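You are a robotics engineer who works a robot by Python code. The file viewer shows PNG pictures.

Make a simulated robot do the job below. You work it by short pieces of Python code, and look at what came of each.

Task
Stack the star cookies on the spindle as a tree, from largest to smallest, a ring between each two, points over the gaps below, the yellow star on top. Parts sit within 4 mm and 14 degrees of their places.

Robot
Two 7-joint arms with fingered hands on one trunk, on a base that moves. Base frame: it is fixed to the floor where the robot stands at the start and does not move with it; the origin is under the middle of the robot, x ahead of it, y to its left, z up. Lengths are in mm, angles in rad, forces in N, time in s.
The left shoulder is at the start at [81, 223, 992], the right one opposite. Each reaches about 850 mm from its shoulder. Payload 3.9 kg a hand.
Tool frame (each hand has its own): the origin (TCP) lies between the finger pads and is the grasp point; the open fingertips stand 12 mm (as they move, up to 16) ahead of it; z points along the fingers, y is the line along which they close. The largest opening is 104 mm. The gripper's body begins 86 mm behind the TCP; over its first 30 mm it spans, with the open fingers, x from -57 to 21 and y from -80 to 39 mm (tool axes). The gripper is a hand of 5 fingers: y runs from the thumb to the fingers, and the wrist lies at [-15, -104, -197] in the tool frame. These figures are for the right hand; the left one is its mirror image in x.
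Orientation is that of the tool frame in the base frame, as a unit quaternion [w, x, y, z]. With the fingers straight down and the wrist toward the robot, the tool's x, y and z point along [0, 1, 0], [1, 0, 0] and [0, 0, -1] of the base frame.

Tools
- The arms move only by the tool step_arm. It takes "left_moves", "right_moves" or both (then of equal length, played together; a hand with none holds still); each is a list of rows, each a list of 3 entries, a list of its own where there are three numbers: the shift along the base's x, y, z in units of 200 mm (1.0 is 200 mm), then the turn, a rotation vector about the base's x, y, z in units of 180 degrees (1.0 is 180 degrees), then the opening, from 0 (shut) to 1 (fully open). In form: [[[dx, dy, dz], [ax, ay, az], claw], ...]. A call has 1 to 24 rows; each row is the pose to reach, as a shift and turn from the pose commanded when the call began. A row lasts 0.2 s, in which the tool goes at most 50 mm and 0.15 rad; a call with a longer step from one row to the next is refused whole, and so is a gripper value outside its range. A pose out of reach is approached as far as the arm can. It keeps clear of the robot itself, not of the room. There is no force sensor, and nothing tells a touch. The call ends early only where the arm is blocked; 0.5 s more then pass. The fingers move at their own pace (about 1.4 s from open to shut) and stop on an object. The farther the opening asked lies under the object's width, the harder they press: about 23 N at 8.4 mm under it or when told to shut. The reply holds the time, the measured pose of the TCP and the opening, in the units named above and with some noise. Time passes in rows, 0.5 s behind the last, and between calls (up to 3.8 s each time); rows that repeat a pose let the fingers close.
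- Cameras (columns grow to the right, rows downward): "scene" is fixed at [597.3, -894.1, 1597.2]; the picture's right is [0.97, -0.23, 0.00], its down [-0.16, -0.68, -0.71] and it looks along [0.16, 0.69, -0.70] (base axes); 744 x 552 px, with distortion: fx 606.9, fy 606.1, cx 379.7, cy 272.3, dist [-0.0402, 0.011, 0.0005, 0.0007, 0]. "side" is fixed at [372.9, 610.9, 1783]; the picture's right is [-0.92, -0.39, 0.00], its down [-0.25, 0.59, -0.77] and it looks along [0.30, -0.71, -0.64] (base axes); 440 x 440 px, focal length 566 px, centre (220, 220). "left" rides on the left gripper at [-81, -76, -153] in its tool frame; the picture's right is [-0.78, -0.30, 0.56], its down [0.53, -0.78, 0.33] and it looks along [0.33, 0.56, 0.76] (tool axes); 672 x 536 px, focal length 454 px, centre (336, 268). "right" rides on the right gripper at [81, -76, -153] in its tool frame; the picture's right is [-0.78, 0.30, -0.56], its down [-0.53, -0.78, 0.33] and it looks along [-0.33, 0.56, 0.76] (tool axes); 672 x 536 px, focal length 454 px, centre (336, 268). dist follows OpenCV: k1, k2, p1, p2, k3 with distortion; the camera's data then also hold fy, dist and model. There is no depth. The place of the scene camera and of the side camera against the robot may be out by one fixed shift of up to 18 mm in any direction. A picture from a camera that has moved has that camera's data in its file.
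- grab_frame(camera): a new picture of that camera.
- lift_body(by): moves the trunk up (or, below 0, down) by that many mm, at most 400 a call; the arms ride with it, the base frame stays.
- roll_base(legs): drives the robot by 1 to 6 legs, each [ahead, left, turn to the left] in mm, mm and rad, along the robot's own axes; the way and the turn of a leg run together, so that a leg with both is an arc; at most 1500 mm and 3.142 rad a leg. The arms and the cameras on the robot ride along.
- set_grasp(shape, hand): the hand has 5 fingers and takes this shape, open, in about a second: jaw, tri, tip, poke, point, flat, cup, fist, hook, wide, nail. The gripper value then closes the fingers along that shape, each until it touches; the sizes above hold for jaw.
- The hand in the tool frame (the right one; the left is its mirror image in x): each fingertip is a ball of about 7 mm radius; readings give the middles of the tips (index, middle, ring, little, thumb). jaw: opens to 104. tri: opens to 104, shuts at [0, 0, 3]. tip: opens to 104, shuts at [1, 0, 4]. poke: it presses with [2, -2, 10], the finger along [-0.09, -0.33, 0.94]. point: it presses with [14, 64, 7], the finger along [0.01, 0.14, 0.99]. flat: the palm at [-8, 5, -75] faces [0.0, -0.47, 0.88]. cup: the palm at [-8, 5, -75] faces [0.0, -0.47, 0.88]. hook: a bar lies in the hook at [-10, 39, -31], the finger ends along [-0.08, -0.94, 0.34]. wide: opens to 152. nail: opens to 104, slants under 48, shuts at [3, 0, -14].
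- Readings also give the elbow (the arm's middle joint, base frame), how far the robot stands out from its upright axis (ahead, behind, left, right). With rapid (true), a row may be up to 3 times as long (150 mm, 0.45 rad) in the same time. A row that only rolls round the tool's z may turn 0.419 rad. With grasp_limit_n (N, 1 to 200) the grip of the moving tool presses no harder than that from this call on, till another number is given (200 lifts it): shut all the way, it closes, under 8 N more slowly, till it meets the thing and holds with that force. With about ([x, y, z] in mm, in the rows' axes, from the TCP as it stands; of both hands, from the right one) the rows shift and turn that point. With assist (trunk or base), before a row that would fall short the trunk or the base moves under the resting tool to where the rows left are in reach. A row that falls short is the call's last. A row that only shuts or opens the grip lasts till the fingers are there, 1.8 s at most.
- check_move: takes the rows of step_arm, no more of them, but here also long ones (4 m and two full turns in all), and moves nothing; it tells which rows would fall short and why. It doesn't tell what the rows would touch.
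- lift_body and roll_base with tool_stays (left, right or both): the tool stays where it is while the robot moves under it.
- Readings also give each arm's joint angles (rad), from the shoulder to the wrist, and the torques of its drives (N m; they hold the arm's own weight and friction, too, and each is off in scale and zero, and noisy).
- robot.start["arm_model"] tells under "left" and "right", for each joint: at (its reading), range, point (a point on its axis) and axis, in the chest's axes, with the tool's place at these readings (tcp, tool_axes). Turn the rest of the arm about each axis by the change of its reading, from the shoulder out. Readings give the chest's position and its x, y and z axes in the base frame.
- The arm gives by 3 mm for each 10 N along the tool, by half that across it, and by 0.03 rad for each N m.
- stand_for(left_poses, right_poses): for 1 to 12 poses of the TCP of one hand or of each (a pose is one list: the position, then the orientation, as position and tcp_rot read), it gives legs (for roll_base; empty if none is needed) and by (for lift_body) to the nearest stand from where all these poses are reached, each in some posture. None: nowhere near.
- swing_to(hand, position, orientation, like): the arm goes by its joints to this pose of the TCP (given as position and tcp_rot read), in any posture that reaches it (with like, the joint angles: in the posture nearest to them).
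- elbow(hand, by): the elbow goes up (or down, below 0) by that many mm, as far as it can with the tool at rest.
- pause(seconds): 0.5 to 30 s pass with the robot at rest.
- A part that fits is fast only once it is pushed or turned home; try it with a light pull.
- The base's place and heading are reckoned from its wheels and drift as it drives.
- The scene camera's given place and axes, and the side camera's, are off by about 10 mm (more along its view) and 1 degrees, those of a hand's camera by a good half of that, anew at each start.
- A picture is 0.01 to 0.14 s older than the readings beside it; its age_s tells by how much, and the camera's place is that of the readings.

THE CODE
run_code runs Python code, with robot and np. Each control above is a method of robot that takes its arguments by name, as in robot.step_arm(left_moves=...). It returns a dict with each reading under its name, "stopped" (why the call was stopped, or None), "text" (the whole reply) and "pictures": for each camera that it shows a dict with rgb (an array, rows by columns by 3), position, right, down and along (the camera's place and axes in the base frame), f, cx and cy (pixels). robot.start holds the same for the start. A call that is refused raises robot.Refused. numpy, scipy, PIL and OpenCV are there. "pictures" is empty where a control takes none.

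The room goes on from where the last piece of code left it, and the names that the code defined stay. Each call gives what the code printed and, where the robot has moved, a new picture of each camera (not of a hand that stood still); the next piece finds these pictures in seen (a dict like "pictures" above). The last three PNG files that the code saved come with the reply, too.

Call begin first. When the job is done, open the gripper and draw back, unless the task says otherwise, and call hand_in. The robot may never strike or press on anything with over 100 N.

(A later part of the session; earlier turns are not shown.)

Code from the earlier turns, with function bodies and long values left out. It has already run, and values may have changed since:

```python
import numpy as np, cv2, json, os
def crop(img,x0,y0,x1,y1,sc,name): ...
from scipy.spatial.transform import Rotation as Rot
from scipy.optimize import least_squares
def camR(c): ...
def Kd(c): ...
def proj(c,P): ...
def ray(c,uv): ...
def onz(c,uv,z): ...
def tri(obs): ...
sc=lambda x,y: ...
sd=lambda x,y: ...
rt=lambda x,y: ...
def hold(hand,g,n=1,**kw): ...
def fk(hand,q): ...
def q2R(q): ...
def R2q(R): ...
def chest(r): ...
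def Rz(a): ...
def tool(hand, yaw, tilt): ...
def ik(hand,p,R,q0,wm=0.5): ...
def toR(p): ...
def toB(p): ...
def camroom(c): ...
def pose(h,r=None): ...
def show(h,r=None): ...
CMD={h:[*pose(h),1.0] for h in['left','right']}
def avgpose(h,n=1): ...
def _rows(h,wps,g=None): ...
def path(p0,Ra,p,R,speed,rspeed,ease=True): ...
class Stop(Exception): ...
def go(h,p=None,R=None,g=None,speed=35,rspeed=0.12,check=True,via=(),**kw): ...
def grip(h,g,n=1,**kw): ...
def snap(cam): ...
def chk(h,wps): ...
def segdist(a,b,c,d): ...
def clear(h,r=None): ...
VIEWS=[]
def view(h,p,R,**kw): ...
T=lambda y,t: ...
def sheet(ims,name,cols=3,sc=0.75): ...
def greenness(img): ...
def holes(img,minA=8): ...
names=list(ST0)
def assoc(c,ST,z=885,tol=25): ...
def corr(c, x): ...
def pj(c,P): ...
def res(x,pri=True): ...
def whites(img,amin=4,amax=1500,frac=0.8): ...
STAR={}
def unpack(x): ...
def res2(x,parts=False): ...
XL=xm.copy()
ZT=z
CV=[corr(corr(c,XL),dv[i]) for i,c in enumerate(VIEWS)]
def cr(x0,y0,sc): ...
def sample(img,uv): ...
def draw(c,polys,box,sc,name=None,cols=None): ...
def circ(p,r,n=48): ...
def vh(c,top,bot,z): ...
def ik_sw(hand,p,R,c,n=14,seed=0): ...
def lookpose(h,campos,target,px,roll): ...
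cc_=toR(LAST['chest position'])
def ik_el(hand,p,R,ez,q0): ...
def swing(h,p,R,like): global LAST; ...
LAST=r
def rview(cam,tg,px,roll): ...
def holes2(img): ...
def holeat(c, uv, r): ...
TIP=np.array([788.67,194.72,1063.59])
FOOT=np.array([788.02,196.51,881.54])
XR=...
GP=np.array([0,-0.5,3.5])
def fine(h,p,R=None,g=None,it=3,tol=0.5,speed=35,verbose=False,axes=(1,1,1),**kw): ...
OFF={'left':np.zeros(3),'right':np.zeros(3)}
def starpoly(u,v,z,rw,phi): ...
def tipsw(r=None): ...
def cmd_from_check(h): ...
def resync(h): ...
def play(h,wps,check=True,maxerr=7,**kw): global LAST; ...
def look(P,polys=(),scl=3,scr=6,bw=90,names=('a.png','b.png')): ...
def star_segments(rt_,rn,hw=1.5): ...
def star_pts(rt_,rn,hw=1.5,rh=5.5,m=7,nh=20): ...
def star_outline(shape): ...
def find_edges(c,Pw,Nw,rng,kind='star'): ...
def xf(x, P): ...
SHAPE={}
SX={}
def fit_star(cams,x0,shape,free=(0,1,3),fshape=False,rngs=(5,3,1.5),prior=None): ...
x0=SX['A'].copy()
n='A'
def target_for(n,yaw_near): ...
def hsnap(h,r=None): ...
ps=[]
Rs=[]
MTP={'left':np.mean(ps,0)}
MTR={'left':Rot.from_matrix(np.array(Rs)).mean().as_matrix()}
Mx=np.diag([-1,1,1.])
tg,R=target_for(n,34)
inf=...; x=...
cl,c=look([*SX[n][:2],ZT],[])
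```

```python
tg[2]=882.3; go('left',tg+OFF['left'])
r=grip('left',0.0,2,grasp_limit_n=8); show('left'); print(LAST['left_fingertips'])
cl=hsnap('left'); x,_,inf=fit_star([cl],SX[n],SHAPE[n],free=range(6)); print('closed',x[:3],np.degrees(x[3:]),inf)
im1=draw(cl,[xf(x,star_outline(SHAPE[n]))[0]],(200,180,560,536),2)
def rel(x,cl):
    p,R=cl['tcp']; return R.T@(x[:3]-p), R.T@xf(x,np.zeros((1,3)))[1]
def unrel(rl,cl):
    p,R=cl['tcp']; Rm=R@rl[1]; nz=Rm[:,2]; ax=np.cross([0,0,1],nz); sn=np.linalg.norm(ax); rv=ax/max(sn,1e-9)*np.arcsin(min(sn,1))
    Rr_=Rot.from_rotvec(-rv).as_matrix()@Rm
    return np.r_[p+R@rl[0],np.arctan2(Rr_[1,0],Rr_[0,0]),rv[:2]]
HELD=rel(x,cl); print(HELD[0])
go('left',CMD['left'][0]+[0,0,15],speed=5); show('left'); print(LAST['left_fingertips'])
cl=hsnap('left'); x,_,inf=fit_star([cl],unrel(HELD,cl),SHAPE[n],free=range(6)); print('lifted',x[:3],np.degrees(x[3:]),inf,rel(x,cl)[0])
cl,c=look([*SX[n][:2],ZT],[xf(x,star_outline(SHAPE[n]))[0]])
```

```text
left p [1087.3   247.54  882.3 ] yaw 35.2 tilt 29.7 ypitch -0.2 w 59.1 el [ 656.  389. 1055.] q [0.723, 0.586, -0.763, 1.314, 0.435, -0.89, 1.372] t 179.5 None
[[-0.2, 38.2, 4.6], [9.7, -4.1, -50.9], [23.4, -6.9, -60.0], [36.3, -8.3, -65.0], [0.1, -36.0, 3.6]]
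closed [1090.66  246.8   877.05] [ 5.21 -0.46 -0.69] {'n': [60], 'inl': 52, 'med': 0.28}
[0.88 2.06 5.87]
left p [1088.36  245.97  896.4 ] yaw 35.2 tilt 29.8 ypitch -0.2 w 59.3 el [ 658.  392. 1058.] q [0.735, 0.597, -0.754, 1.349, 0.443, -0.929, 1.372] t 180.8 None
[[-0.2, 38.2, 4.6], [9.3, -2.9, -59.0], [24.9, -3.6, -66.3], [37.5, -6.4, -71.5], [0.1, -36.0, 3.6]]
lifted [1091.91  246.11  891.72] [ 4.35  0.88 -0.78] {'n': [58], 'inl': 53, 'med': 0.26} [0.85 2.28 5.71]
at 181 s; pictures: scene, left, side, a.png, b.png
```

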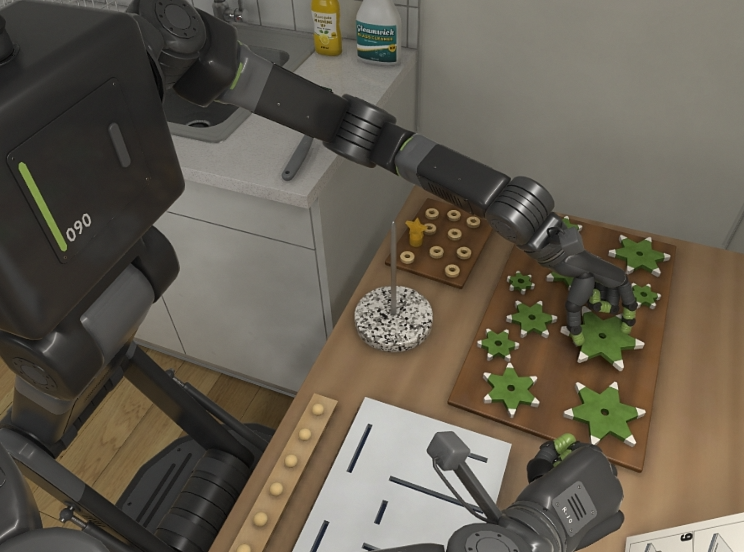

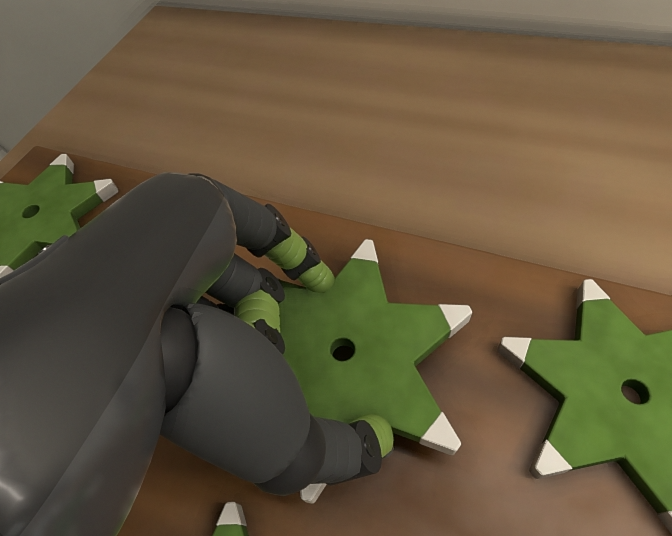

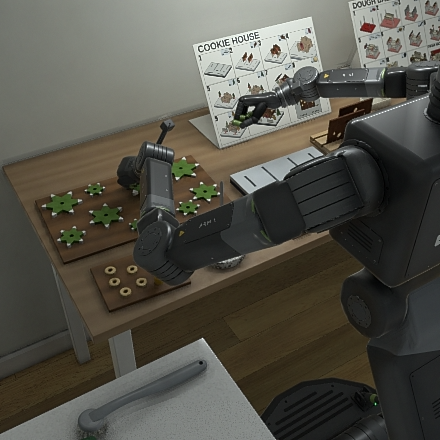

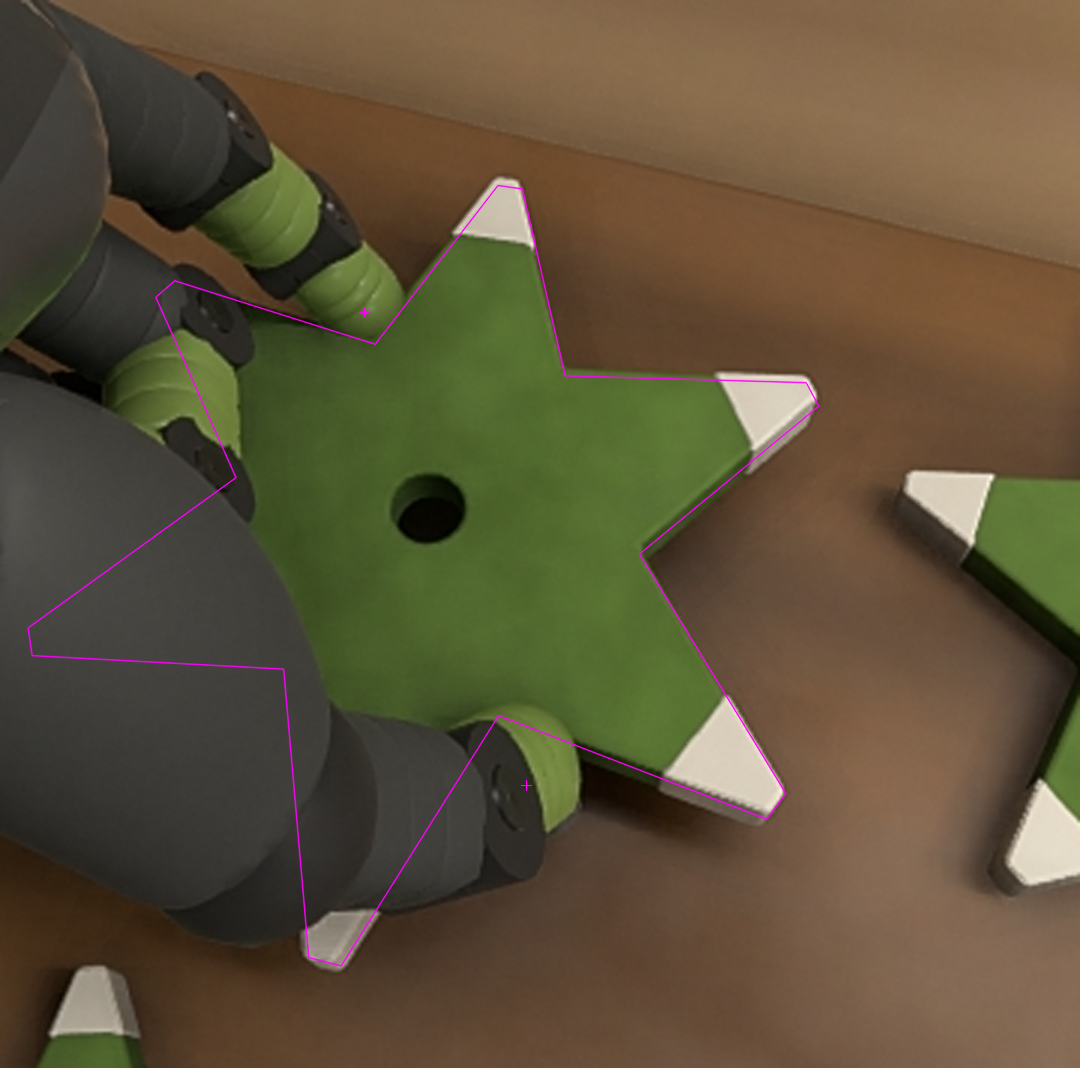

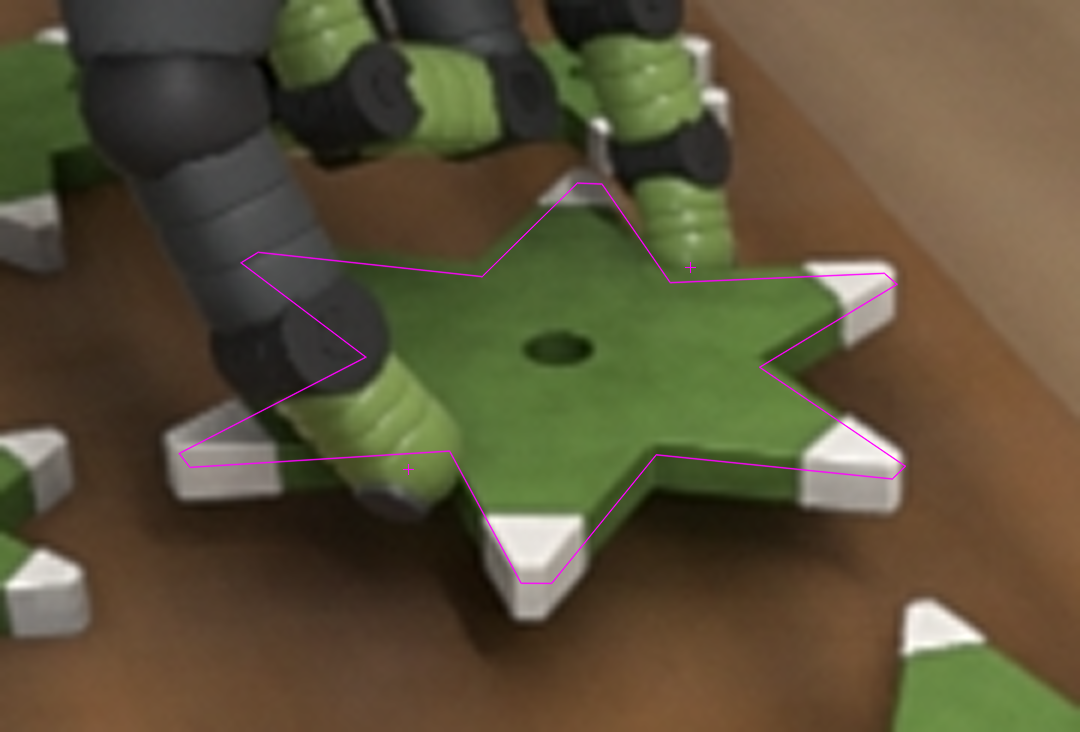

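```python
HELD=rel(x,cl)
go('left',(1070,270,1110),speed=25); show('left')
rview((800,-150,1150),(788,196,1000),(210,250),0)
go('left',(830,250,1105),T(-30,30),via=[((950,280,1110),T(0,30))],speed=25,rspeed=0.1); show('left'); print(clear('left'))
def held_fit(n,cl,free=range(6)):
    x,_,inf=fit_star([cl],unrel(HELD,cl),SHAPE[n],free=free,rngs=(4,2.5,1.5)); return x,inf
cl=hsnap('left'); x,inf=held_fit(n,cl); print(x[:3],np.degrees(x[3:]),inf,rel(x,cl)[0])
draw(cl,[xf(x,star_outline(SHAPE[n]))[0],TIP[None],FOOT[None]],(200,180,672,536),2.5,'a.png')
```

```text
Traceback (most recent call last):
  File "code41", line 2, in <module>
    HELD=rel(x,cl)
  File "code40", line 7, in rel
    p,R=cl['tcp']; return R.T@(x[:3]-p), R.T@xf(x,np.zeros((1,3)))[1]
        ~~^^^^^^^
KeyError: 'tcp'
at 181 s; pictures: none, as the robot has not moved
```

```python
def held_fit(n,cl,free=range(6)):
    x,_,inf=fit_star([cl],unrel(HELD,cl),SHAPE[n],free=free,rngs=(4,2.5,1.5)); return x,inf
cl=hsnap('left'); x,inf=held_fit(n,cl); HELD=rel(x,cl); print(HELD[0])
go('left',(1070,270,1110),speed=25); show('left')
rview((800,-150,1150),(788,196,1000),(210,250),0)
go('left',(830,250,1105),T(-30,30),via=[((950,280,1110),T(0,30))],speed=25,rspeed=0.1); show('left'); print(clear('left'))
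cl=hsnap('left'); x,inf=held_fit(n,cl); print(x[:3],np.degrees(x[3:]),inf,rel(x,cl)[0])
draw(cl,[xf(x,star_outline(SHAPE[n]))[0],TIP[None],FOOT[None]],(200,180,672,536),2.5,'a.png')
```

```text
[0.91 2.3  5.78]
left p [1068.    269.86 1110.2 ] yaw 35.2 tilt 29.8 ypitch -0.2 w 59.3 el [ 681.  432. 1136.] q [1.011, 0.728, -0.634, 1.618, 0.695, -1.393, 1.293] t 183.4 None
right p [ 842.35   -3.68 1040.1 ] yaw 61.6 tilt 32.6 ypitch 29.8 w 0.0 el [ 688. -439. 1164.] q [1.178, 0.773, -1.47, 1.702, -0.529, 0.672, 2.25] t 186.4 None
left p [ 828.16  247.99 1105.9 ] yaw -30.0 tilt 29.7 ypitch 0.0 w 59.0 el [ 540.  524. 1161.] q [0.559, 1.201, -0.295, 1.993, 1.803, -1.262, 0.215] t 190.2 None
([365, 288], array([ 541.,  527., 1160.]), array([ 792.,  398., 1271.]))
[ 829.21  244.41 1101.3 ] [-60.68   0.23  -1.31] {'n': [57], 'inl': 40, 'med': 0.32} [0.49 2.67 5.8 ]
at 190 s; pictures: scene, right, left, side, a.png
```

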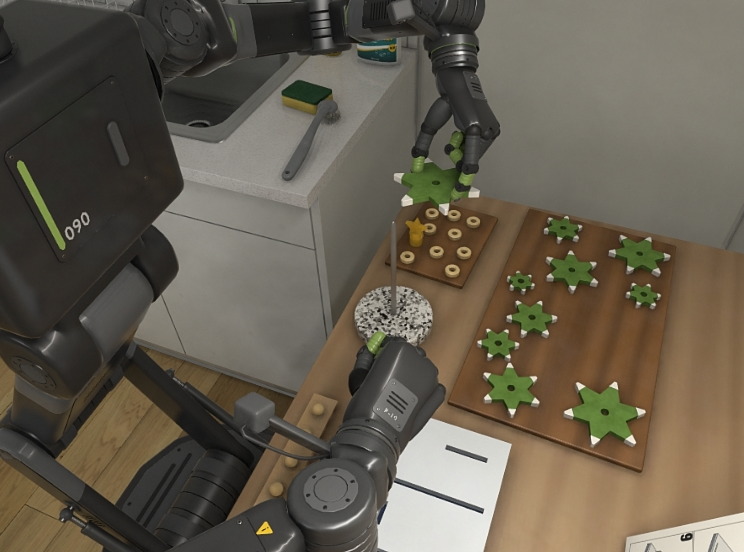

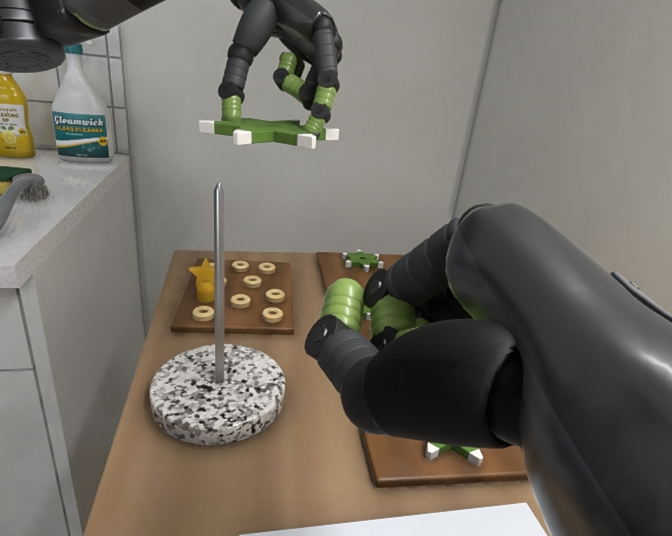

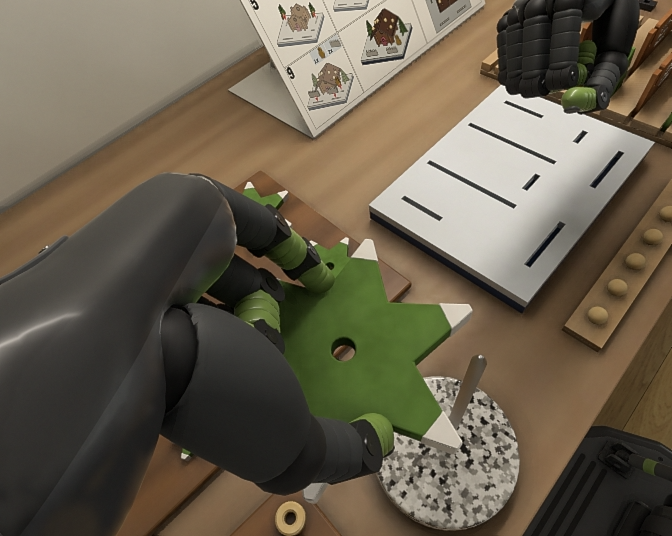

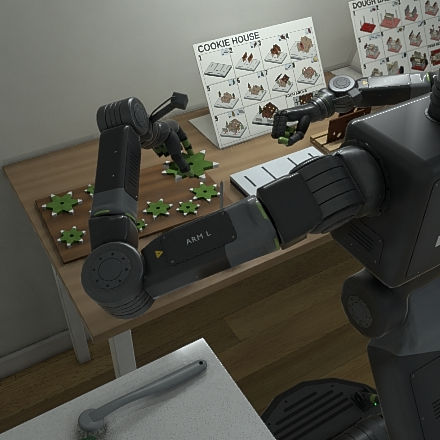

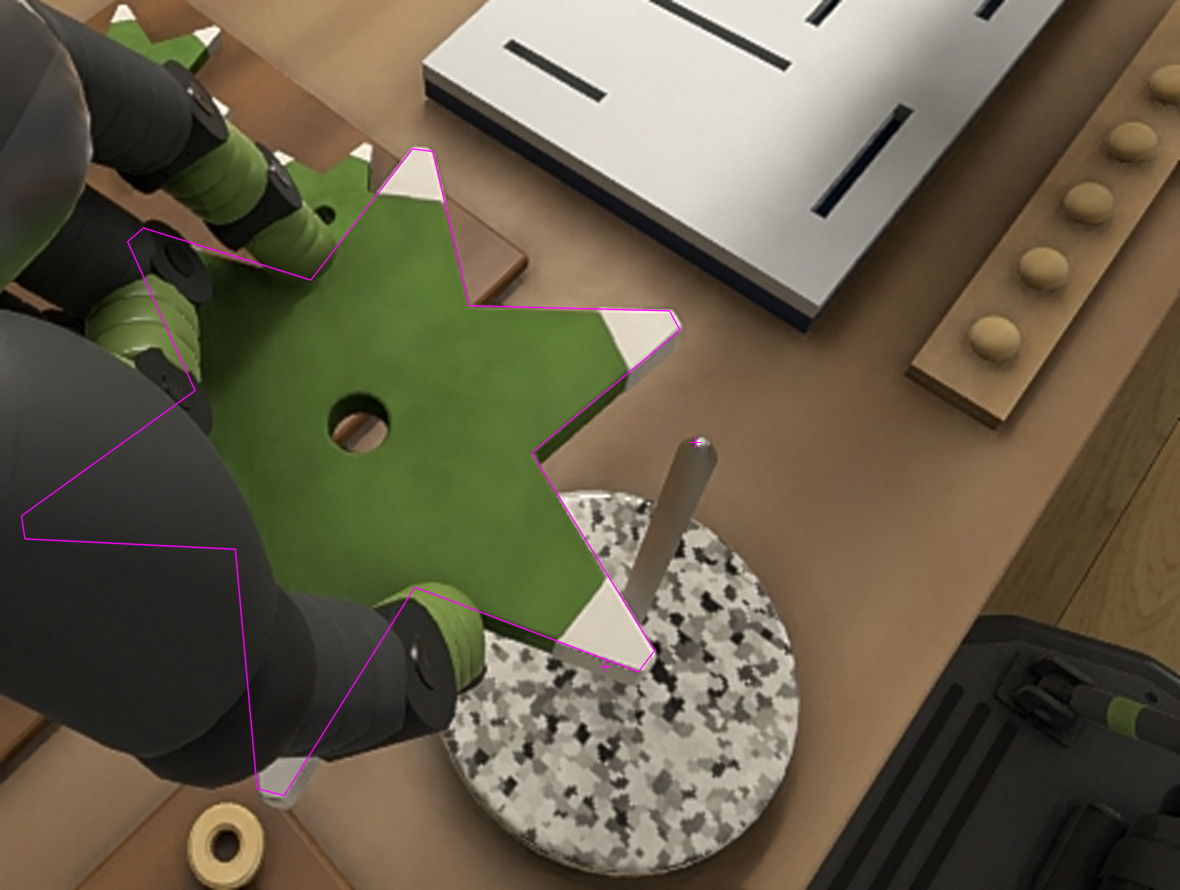

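```python
SV=[cl]
for p,yaw in [((812,240,1092),-30),((770,262,1095),-30),((800,275,1130),-30),((850,222,1095),-60),((835,265,1100),-45),((812,243,1092),-30)]:
    go('left',p,T(yaw,30),speed=20,rspeed=0.1); grip('left',0.0); SV.append(hsnap('left')); 
show('left')
CR0=hsnap('right')
def cyl_edges(c,x,zs,rng=3):
    # x: u,v at z=1060, slope u, slope v, radius
    img=c['rgb'].astype(float); out=[]
    for z_ in zs:
        for sg in(-1,1):
            P=cyl_pt(c,x,z_,sg); uv=pj(c,P)[0]; t=pj(c,cyl_pt(c,x,z_+1,sg))[0]-uv; t/=np.linalg.norm(t); nn=np.array([t[1],-t[0]])
            if not(5<uv[0]<665 and 5<uv[1]<530): continue
            ss=np.arange(-rng-1,rng+1.01,0.25); Q=uv+ss[:,None]*nn
            prof=np.stack([np.mean([sample(img[...,k],Q+dt*t) for dt in(-2,-1,0,1,2)],0) for k in range(3)],-1)
            if (prof[:,1]-prof[:,0]).max()>8: continue
            g=np.linalg.norm(prof[4:]-prof[:-4],axis=1); j=np.argmax(g)
            if g[j]<9 or j<2 or j>len(g)-3: continue
            lo,hi=max(j-4,0),j+5; w=np.clip(g[lo:hi]-0.5*g[j],0,None); off=(w*ss[2:-2][lo:hi]).sum()/w.sum()
            out.append((z_,sg,*(uv+off*nn),*nn))
    return out
def cyl_pt(c,x,z_,sg):
    A=np.array([x[0]+x[2]*(z_-1060),x[1]+x[3]*(z_-1060),z_]); d=A[:2]-c['position'][:2]; d/=np.linalg.norm(d)
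    return A+sg*x[4]*np.array([-d[1],d[0],0])
def fit_cyl(cams,x,zs=np.arange(890,1056,6.),free=(0,1,2,3,4)):
    x=np.array(x,float); free=list(free)
    for rng in(3.5,2):
        E=[cyl_edges(c,x,zs,rng) for c in cams]
        def f(y):
            xx=x.copy();xx[free]=y
            return np.array([(pj(c,cyl_pt(c,xx,e[0],e[1]))[0]-e[2:4])@e[4:6] for c,Ec in zip(cams,E) for e in Ec])
        o_=least_squares(f,x[free],loss='cauchy',f_scale=0.7,x_scale='jac'); x[free]=o_.x
    k=0;md=[]
    for Ec in E: md.append((len(Ec),round(float(np.median(o_.fun[k:k+len(Ec)])),2) if Ec else None)); k+=len(Ec)
    return x,md
xc,md=fit_cyl(SV+[CV[6],CV[7],CV[8],CV[9],CV[10]],[788.6,195,0,0,4]); print(xc[:2],xc[2:4]*180,xc[4],md)
xr_,md=fit_cyl([CR0],[xc[0],xc[1],0,0,4],free=(0,2,4)); print(xr_[:2],xr_[2:4]*180,xr_[4],md)
ims=[]
for c_ in SV+[CR0]:
    u,v=pj(c_,TIP)[0]
    ims.append(draw(c_,[np.array([[xc[0],xc[1],1064.]]),np.array([cyl_pt(c_,xc,z_,1) for z_ in(900,1056)]),np.array([cyl_pt(c_,xc,z_,-1) for z_ in(900,1056)])],(u-24,v-16,u+24,v+50),7))
sheet(ims,'a.png',4,1)
```

```text
left p [ 809.23  241.35 1093.2 ] yaw -29.7 tilt 30.2 ypitch -0.0 w 58.8 el [ 521.  535. 1334.] q [-0.456, 1.845, 0.309, 2.068, 2.332, -0.674, -0.12] t 201.4 None
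[788.32 194.62] [-0.22 -1.33] 3.958263081932769 [(36, 1.55), (15, 1.01), (10, 0.86), (32, 0.17), (40, 0.15), (48, -0.09), (18, 0.57), (53, -0.3), (51, -0.02), (56, -0.38), (41, -0.06), (51, -0.22)]
[788.84 194.62] [0.32 0.  ] 4.010515680391064 [(47, 0.03)]
at 201 s; pictures: scene, left, side, a.png
```

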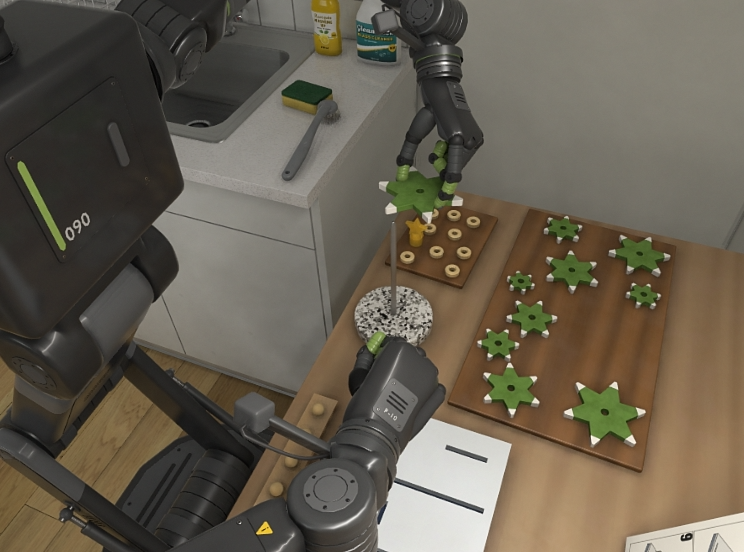

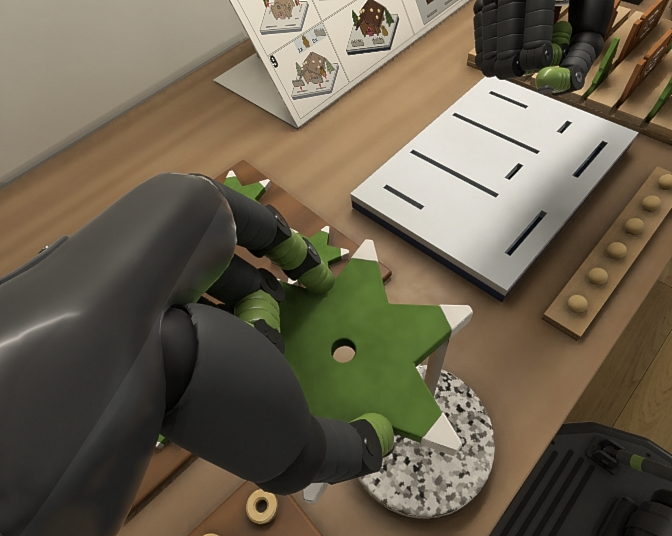

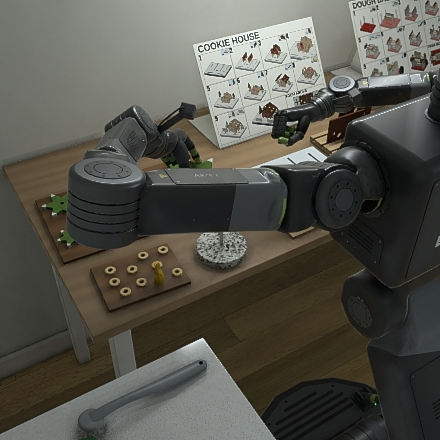

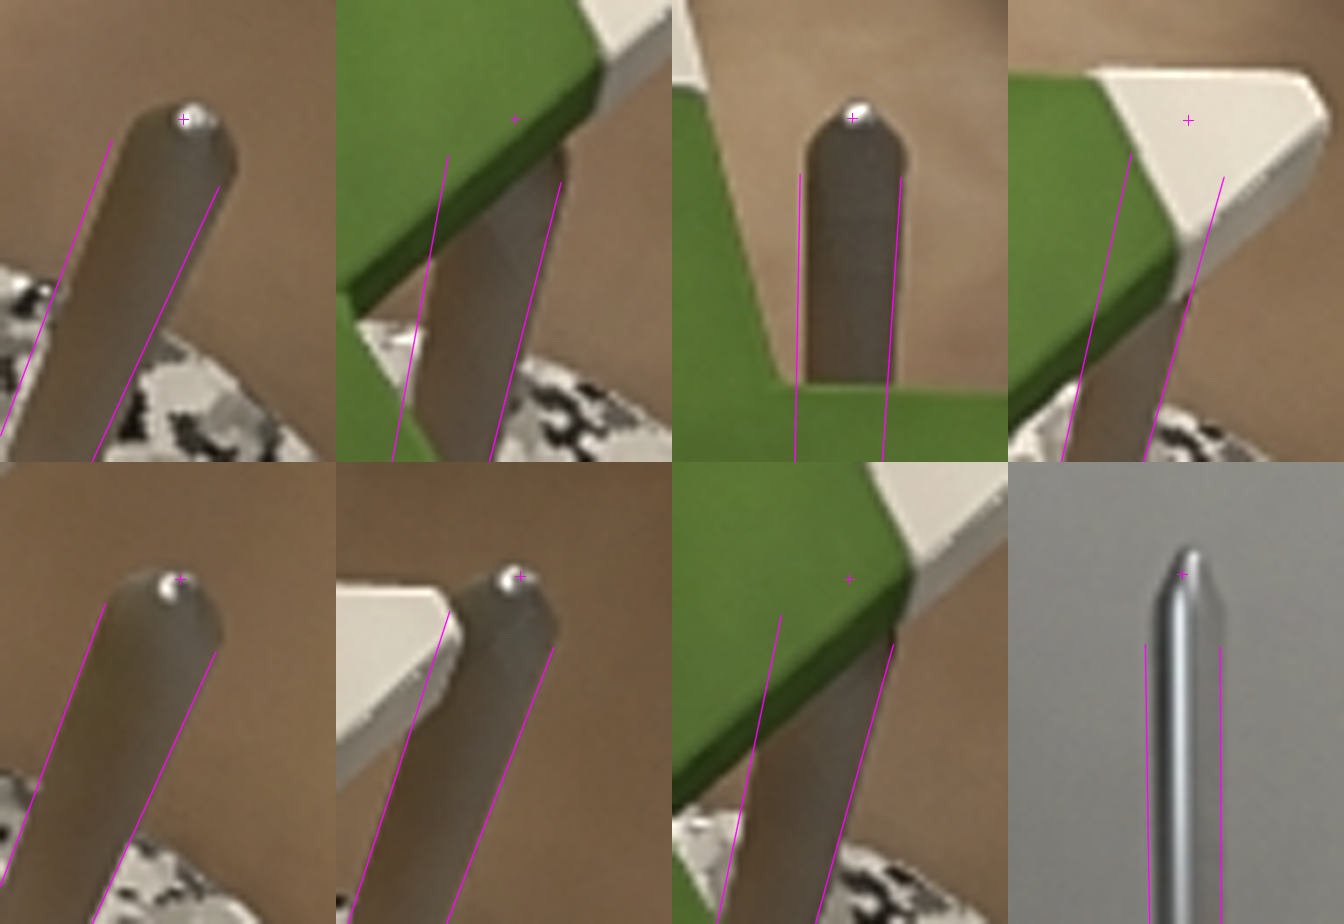

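```python
SPX=np.array([788.4,194.7]); TIPZ=1066.
go('left',(900,380,1180),T(-20,30),speed=25,via=[((815,250,1140),None)]); show('left')
qd,e=ik_el('left',(900,380,1180),T(-20,30),1140,[0.8,1.0,0.0,1.6,1.6,-1.6,0.3]);print(qd,e)
q1=np.array(LAST['left_joint angles'])
for t in np.linspace(0,1,6):
    pp,Rm,pts=fk('left',q1+(qd-q1)*t); print(pp+cc_,pts[3]+cc_,np.degrees(np.linalg.norm(Rot.from_matrix(Rm@T(-20,30).T).as_rotvec())))
```

```text
left p [ 898.16  378.4  1179.8 ] yaw -20.0 tilt 29.9 ypitch 0.1 w 0.0 el [ 534.  527. 1353.] q [-0.497, 1.92, 0.459, 1.506, 2.557, -1.031, -0.286] t 205.2 None
[ 0.84  0.93 -0.01  1.49  1.55 -1.79  0.09] [-0. -0.  0. -0.  0. -0.  0.]
[ 895.98  379.75 1185.55] [ 531.46  528.7  1354.35] 0.46954571327525485
[ 862.11  434.46 1192.07] [ 489.41  546.69 1307.4 ] 4.235666358268559
[ 842.63  459.34 1178.95] [ 478.12  551.28 1247.24] 6.238892917924414
[ 845.29  455.22 1162.27] [ 500.2   542.27 1189.73] 6.279581127776799
[ 867.85  426.55 1158.69] [ 550.66  520.03 1150.2 ] 4.237365373154348
[ 900.  380. 1180.] [ 618.05  485.49 1140.  ] 2.532597622479688e-14
at 205 s; pictures: scene, left, side
```

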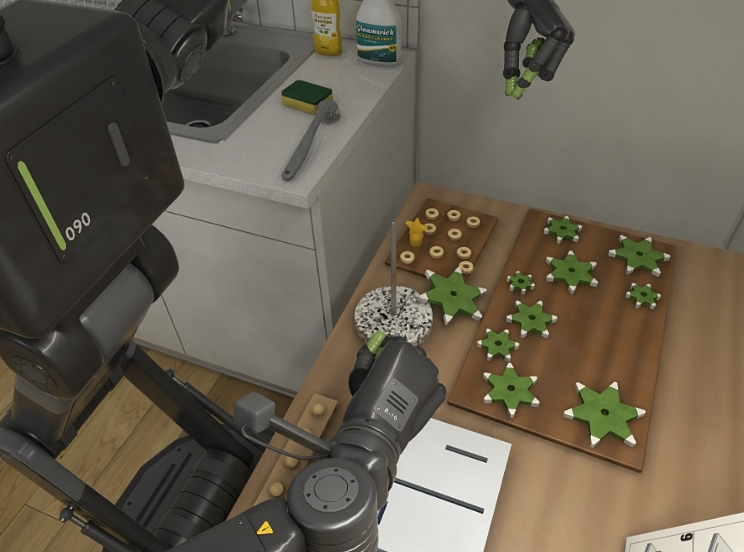

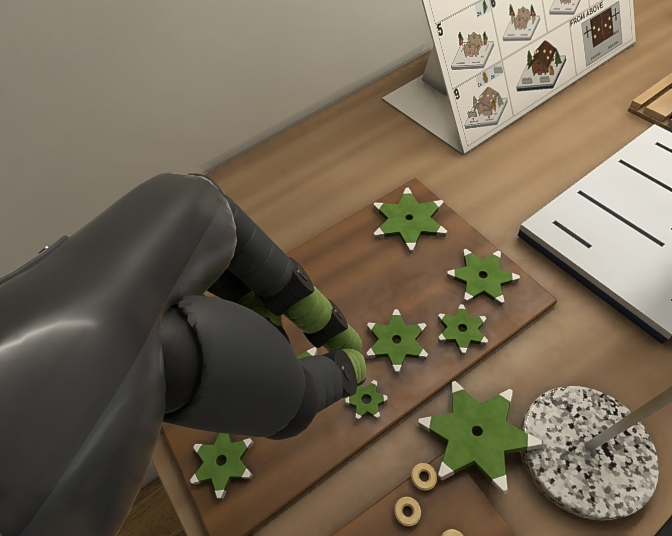

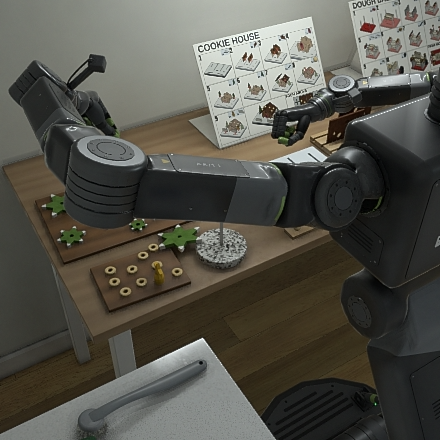

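```python
for c_ in SV:
    x,inf=held_fit('A',c_); rl=rel(x,c_); print(rl[0],np.degrees(x[4:]),inf)
print(LAST['left_fingertips'])
sheet([c_['rgb'][230:500,260:490] for c_ in (SV[0],SV[2],SV[4],SV[6])],'a.png',2,3)
cl=hsnap('left'); crop(cl['rgb'],340,340,672,536,4,'b.png')
CR1=hsnap('right'); sheet([CR0['rgb'][90:450,130:400],CR1['rgb'][90:450,130:400]],'c.png',2,2.8)
```

```text
[0.49 2.67 5.8 ] [ 0.23 -1.31] {'n': [57], 'inl': 40, 'med': 0.32}
[0.56 2.72 5.97] [ 0.78 -1.01] {'n': [60], 'inl': 42, 'med': 0.3}
[0.61 2.66 6.04] [ 0.03 -1.  ] {'n': [60], 'inl': 44, 'med': 0.29}
[0.6  2.65 6.04] [ 0.07 -1.12] {'n': [59], 'inl': 42, 'med': 0.34}
[0.85 2.3  5.73] [0.12 0.36] {'n': [57], 'inl': 46, 'med': 0.36}
[0.71 2.41 5.85] [-0.41 -0.29] {'n': [60], 'inl': 44, 'med': 0.32}
[0.9  2.47 6.31] [-0.43 -1.  ] {'n': [60], 'inl': 42, 'med': 0.34}
[[-2.0, 3.2, 3.1], [8.6, -4.3, -56.1], [24.5, -7.0, -62.1], [36.4, -7.6, -68.0], [1.1, -6.9, 2.5]]
at 205 s; pictures: a.png, b.png, c.png
```

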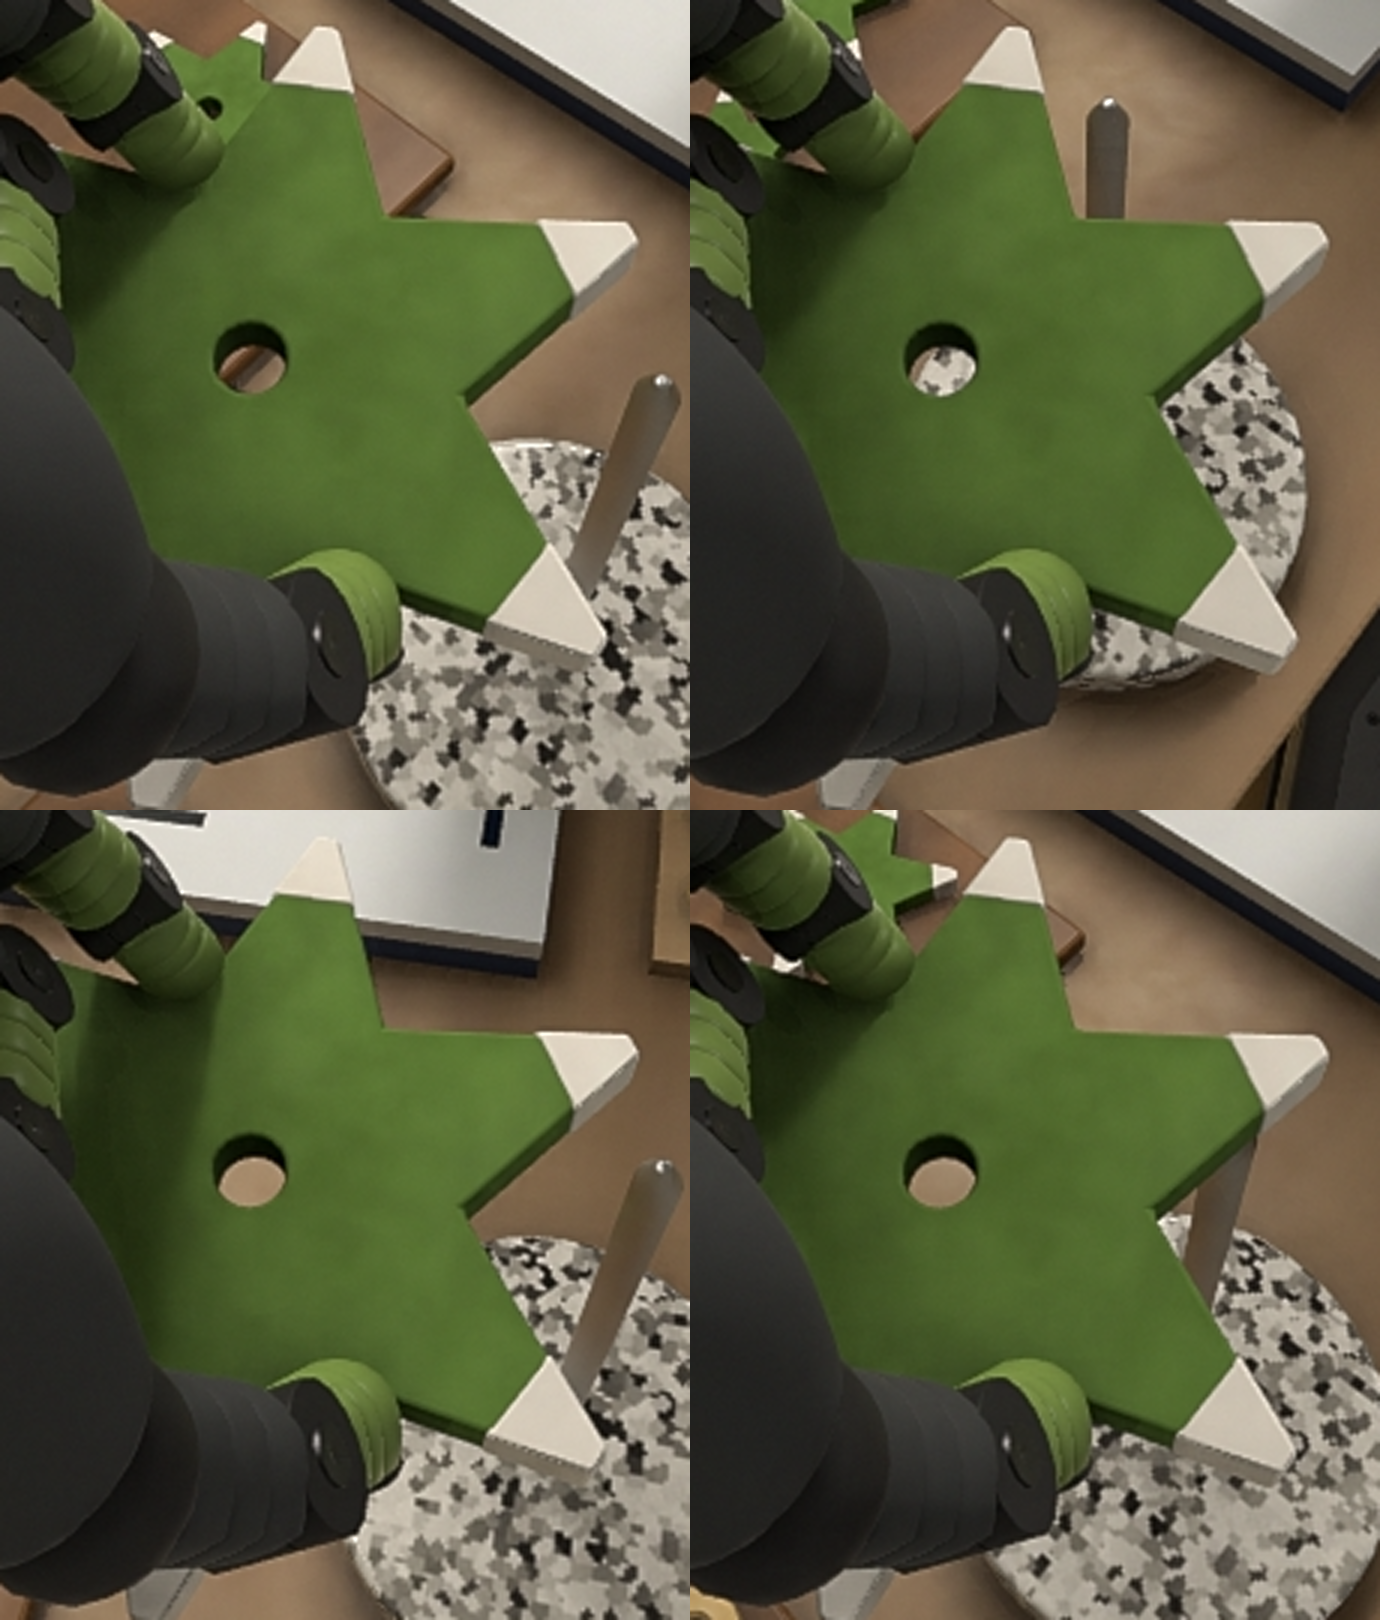

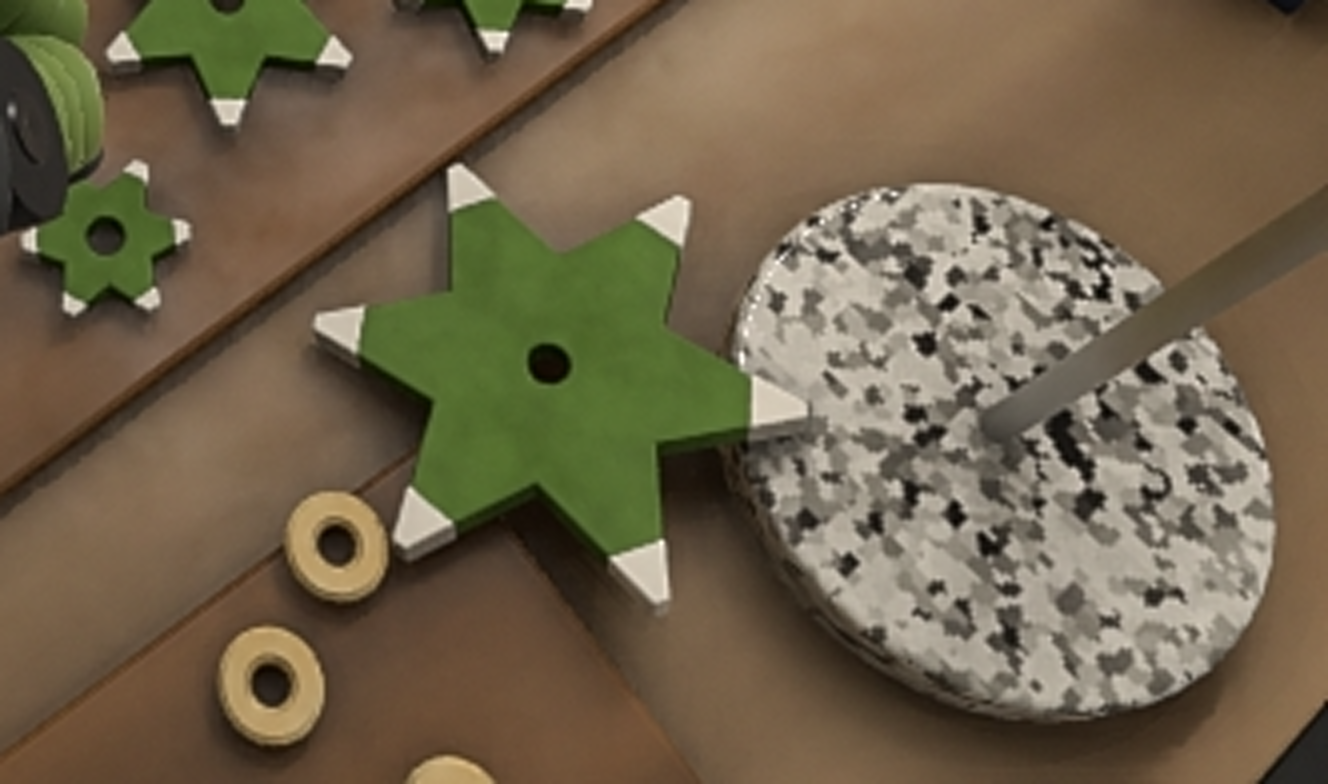

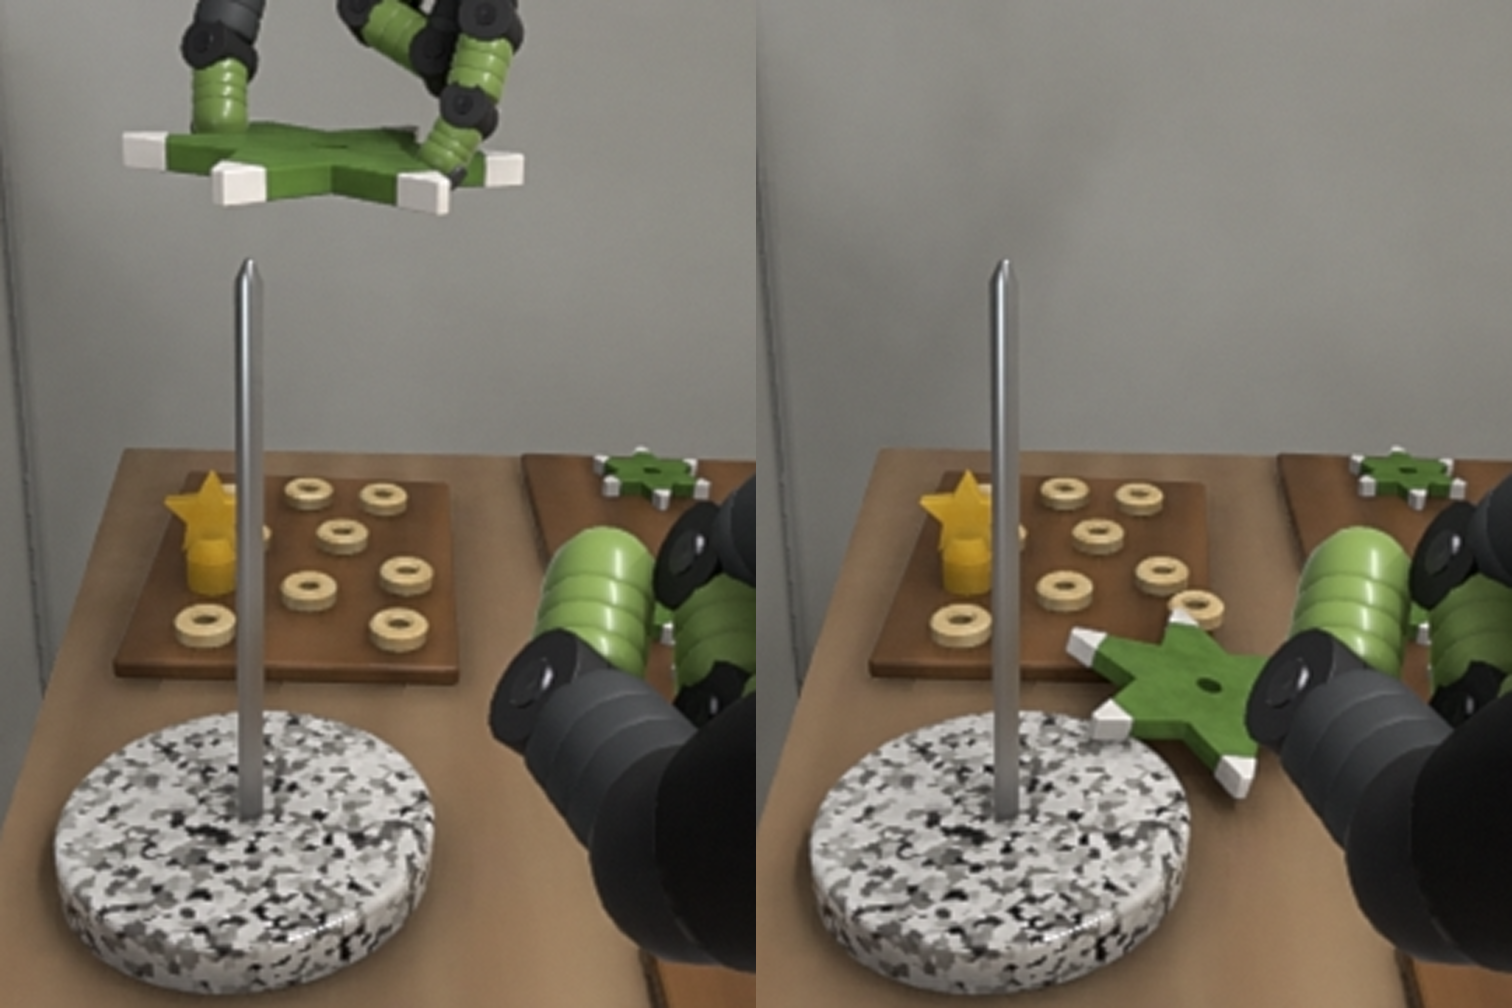

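```python
grip('left',1.0,grasp_limit_n=5)
swing('left',(900,380,1180),T(-20,30),qd)
FV=[]
for p,yaw in [((860,360,1090),-20),((860,330,1020),-45),((890,370,1010),-10)]:
    go('left',p,T(yaw,30)); grip('left',1.0); FV.append(hsnap('left')); show('left'); print(clear('left'))
f=cr(340,340,4)
pts2=np.array([f(*p) for p in [(458,167),(683,200),(808,408),(657,600),(402,540),(316,322),(549,363)]])
ang=-np.arange(6)*np.pi/3
M3=np.r_[np.c_[58*np.cos(ang),58*np.sin(ang),np.zeros(6)],[[0,0,0]]]
best=min([least_squares(lambda x:(pj(cl,xf(x,M3)[0])-pts2).ravel(),[855,268,880,0,a,b]) for a,b in[(0,0.3),(0,-0.3),(0.3,0),(-0.3,0)]],key=lambda o:o.cost)
print(best.x[:3],np.degrees(best.x[3:]),best.fun)
x,_,inf=fit_star(FV+[cl],best.x,SHAPE['A'],free=range(6),rngs=(8,5,3,1.5)); print(x[:3],np.degrees(x[3:]),inf)
SX['A']=x
ims=[]
for c_ in FV:
    u,v=pj(c_,x[:3])[0]; ims.append(draw(c_,[xf(x,star_outline(SHAPE['A']))[0]],(u-130,v-130,u+130,v+130),2))
sheet(ims,'a.png',3,1)
print(xf(x,M3)[0])
```

```text
left p [ 899.99  379.27 1181.2 ] yaw -20.1 tilt 30.1 ypitch -0.3 w 98.9 el [ 587.  515. 1181.] q [0.922, 1.141, -0.314, 1.487, 1.784, -1.578, 0.08] t 213.5 None
left p [ 858.85  361.39 1090.2 ] yaw -20.1 tilt 30.1 ypitch -0.3 w 98.9 el [ 507.  539. 1181.] q [0.346, 1.321, -0.119, 1.737, 1.911, -1.23, 0.007] t 215.3 None
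([374, 360], array([ 506.,  541., 1179.]), array([ 797.,  502., 1255.]))
left p [ 860.24  329.5  1018.4 ] yaw -45.0 tilt 30.2 ypitch 0.0 w 98.9 el [ 568.  501. 1118.] q [0.574, 1.037, -0.337, 1.517, 1.854, -1.517, -0.4] t 217.2 None
([342, 309], array([ 569.,  502., 1116.]), array([ 864.,  482., 1182.]))
left p [ 889.59  369.47 1009.9 ] yaw -10.0 tilt 30.1 ypitch -0.0 w 98.9 el [ 505.  528. 1146.] q [0.234, 1.225, -0.162, 1.691, 1.733, -1.03, 0.065] t 219.5 None
([371, 322], array([ 505.,  531., 1144.]), array([ 805.,  498., 1174.]))
[863.74 264.09 876.76] [-23.48  -0.98  13.99] [-0.24  0.07  0.65 -0.11 -0.8   0.14  0.7  -0.28 -0.58  0.31  0.31 -0.11 -0.02 -0.02]
[863.46 265.12 879.34] [-23.3   -0.13  13.74] {'n': [103, 104, 101, 102], 'inl': 315, 'med': 0.33}
[[915.21 242.16 866.74]
 [870.05 207.51 877.86]
 [818.29 230.46 890.46]
 [811.7  288.07 891.94]
 [856.86 322.72 880.82]
 [908.62 299.77 868.22]
 [863.46 265.12 879.34]]
at 220 s; pictures: scene, left, side, a.png
```

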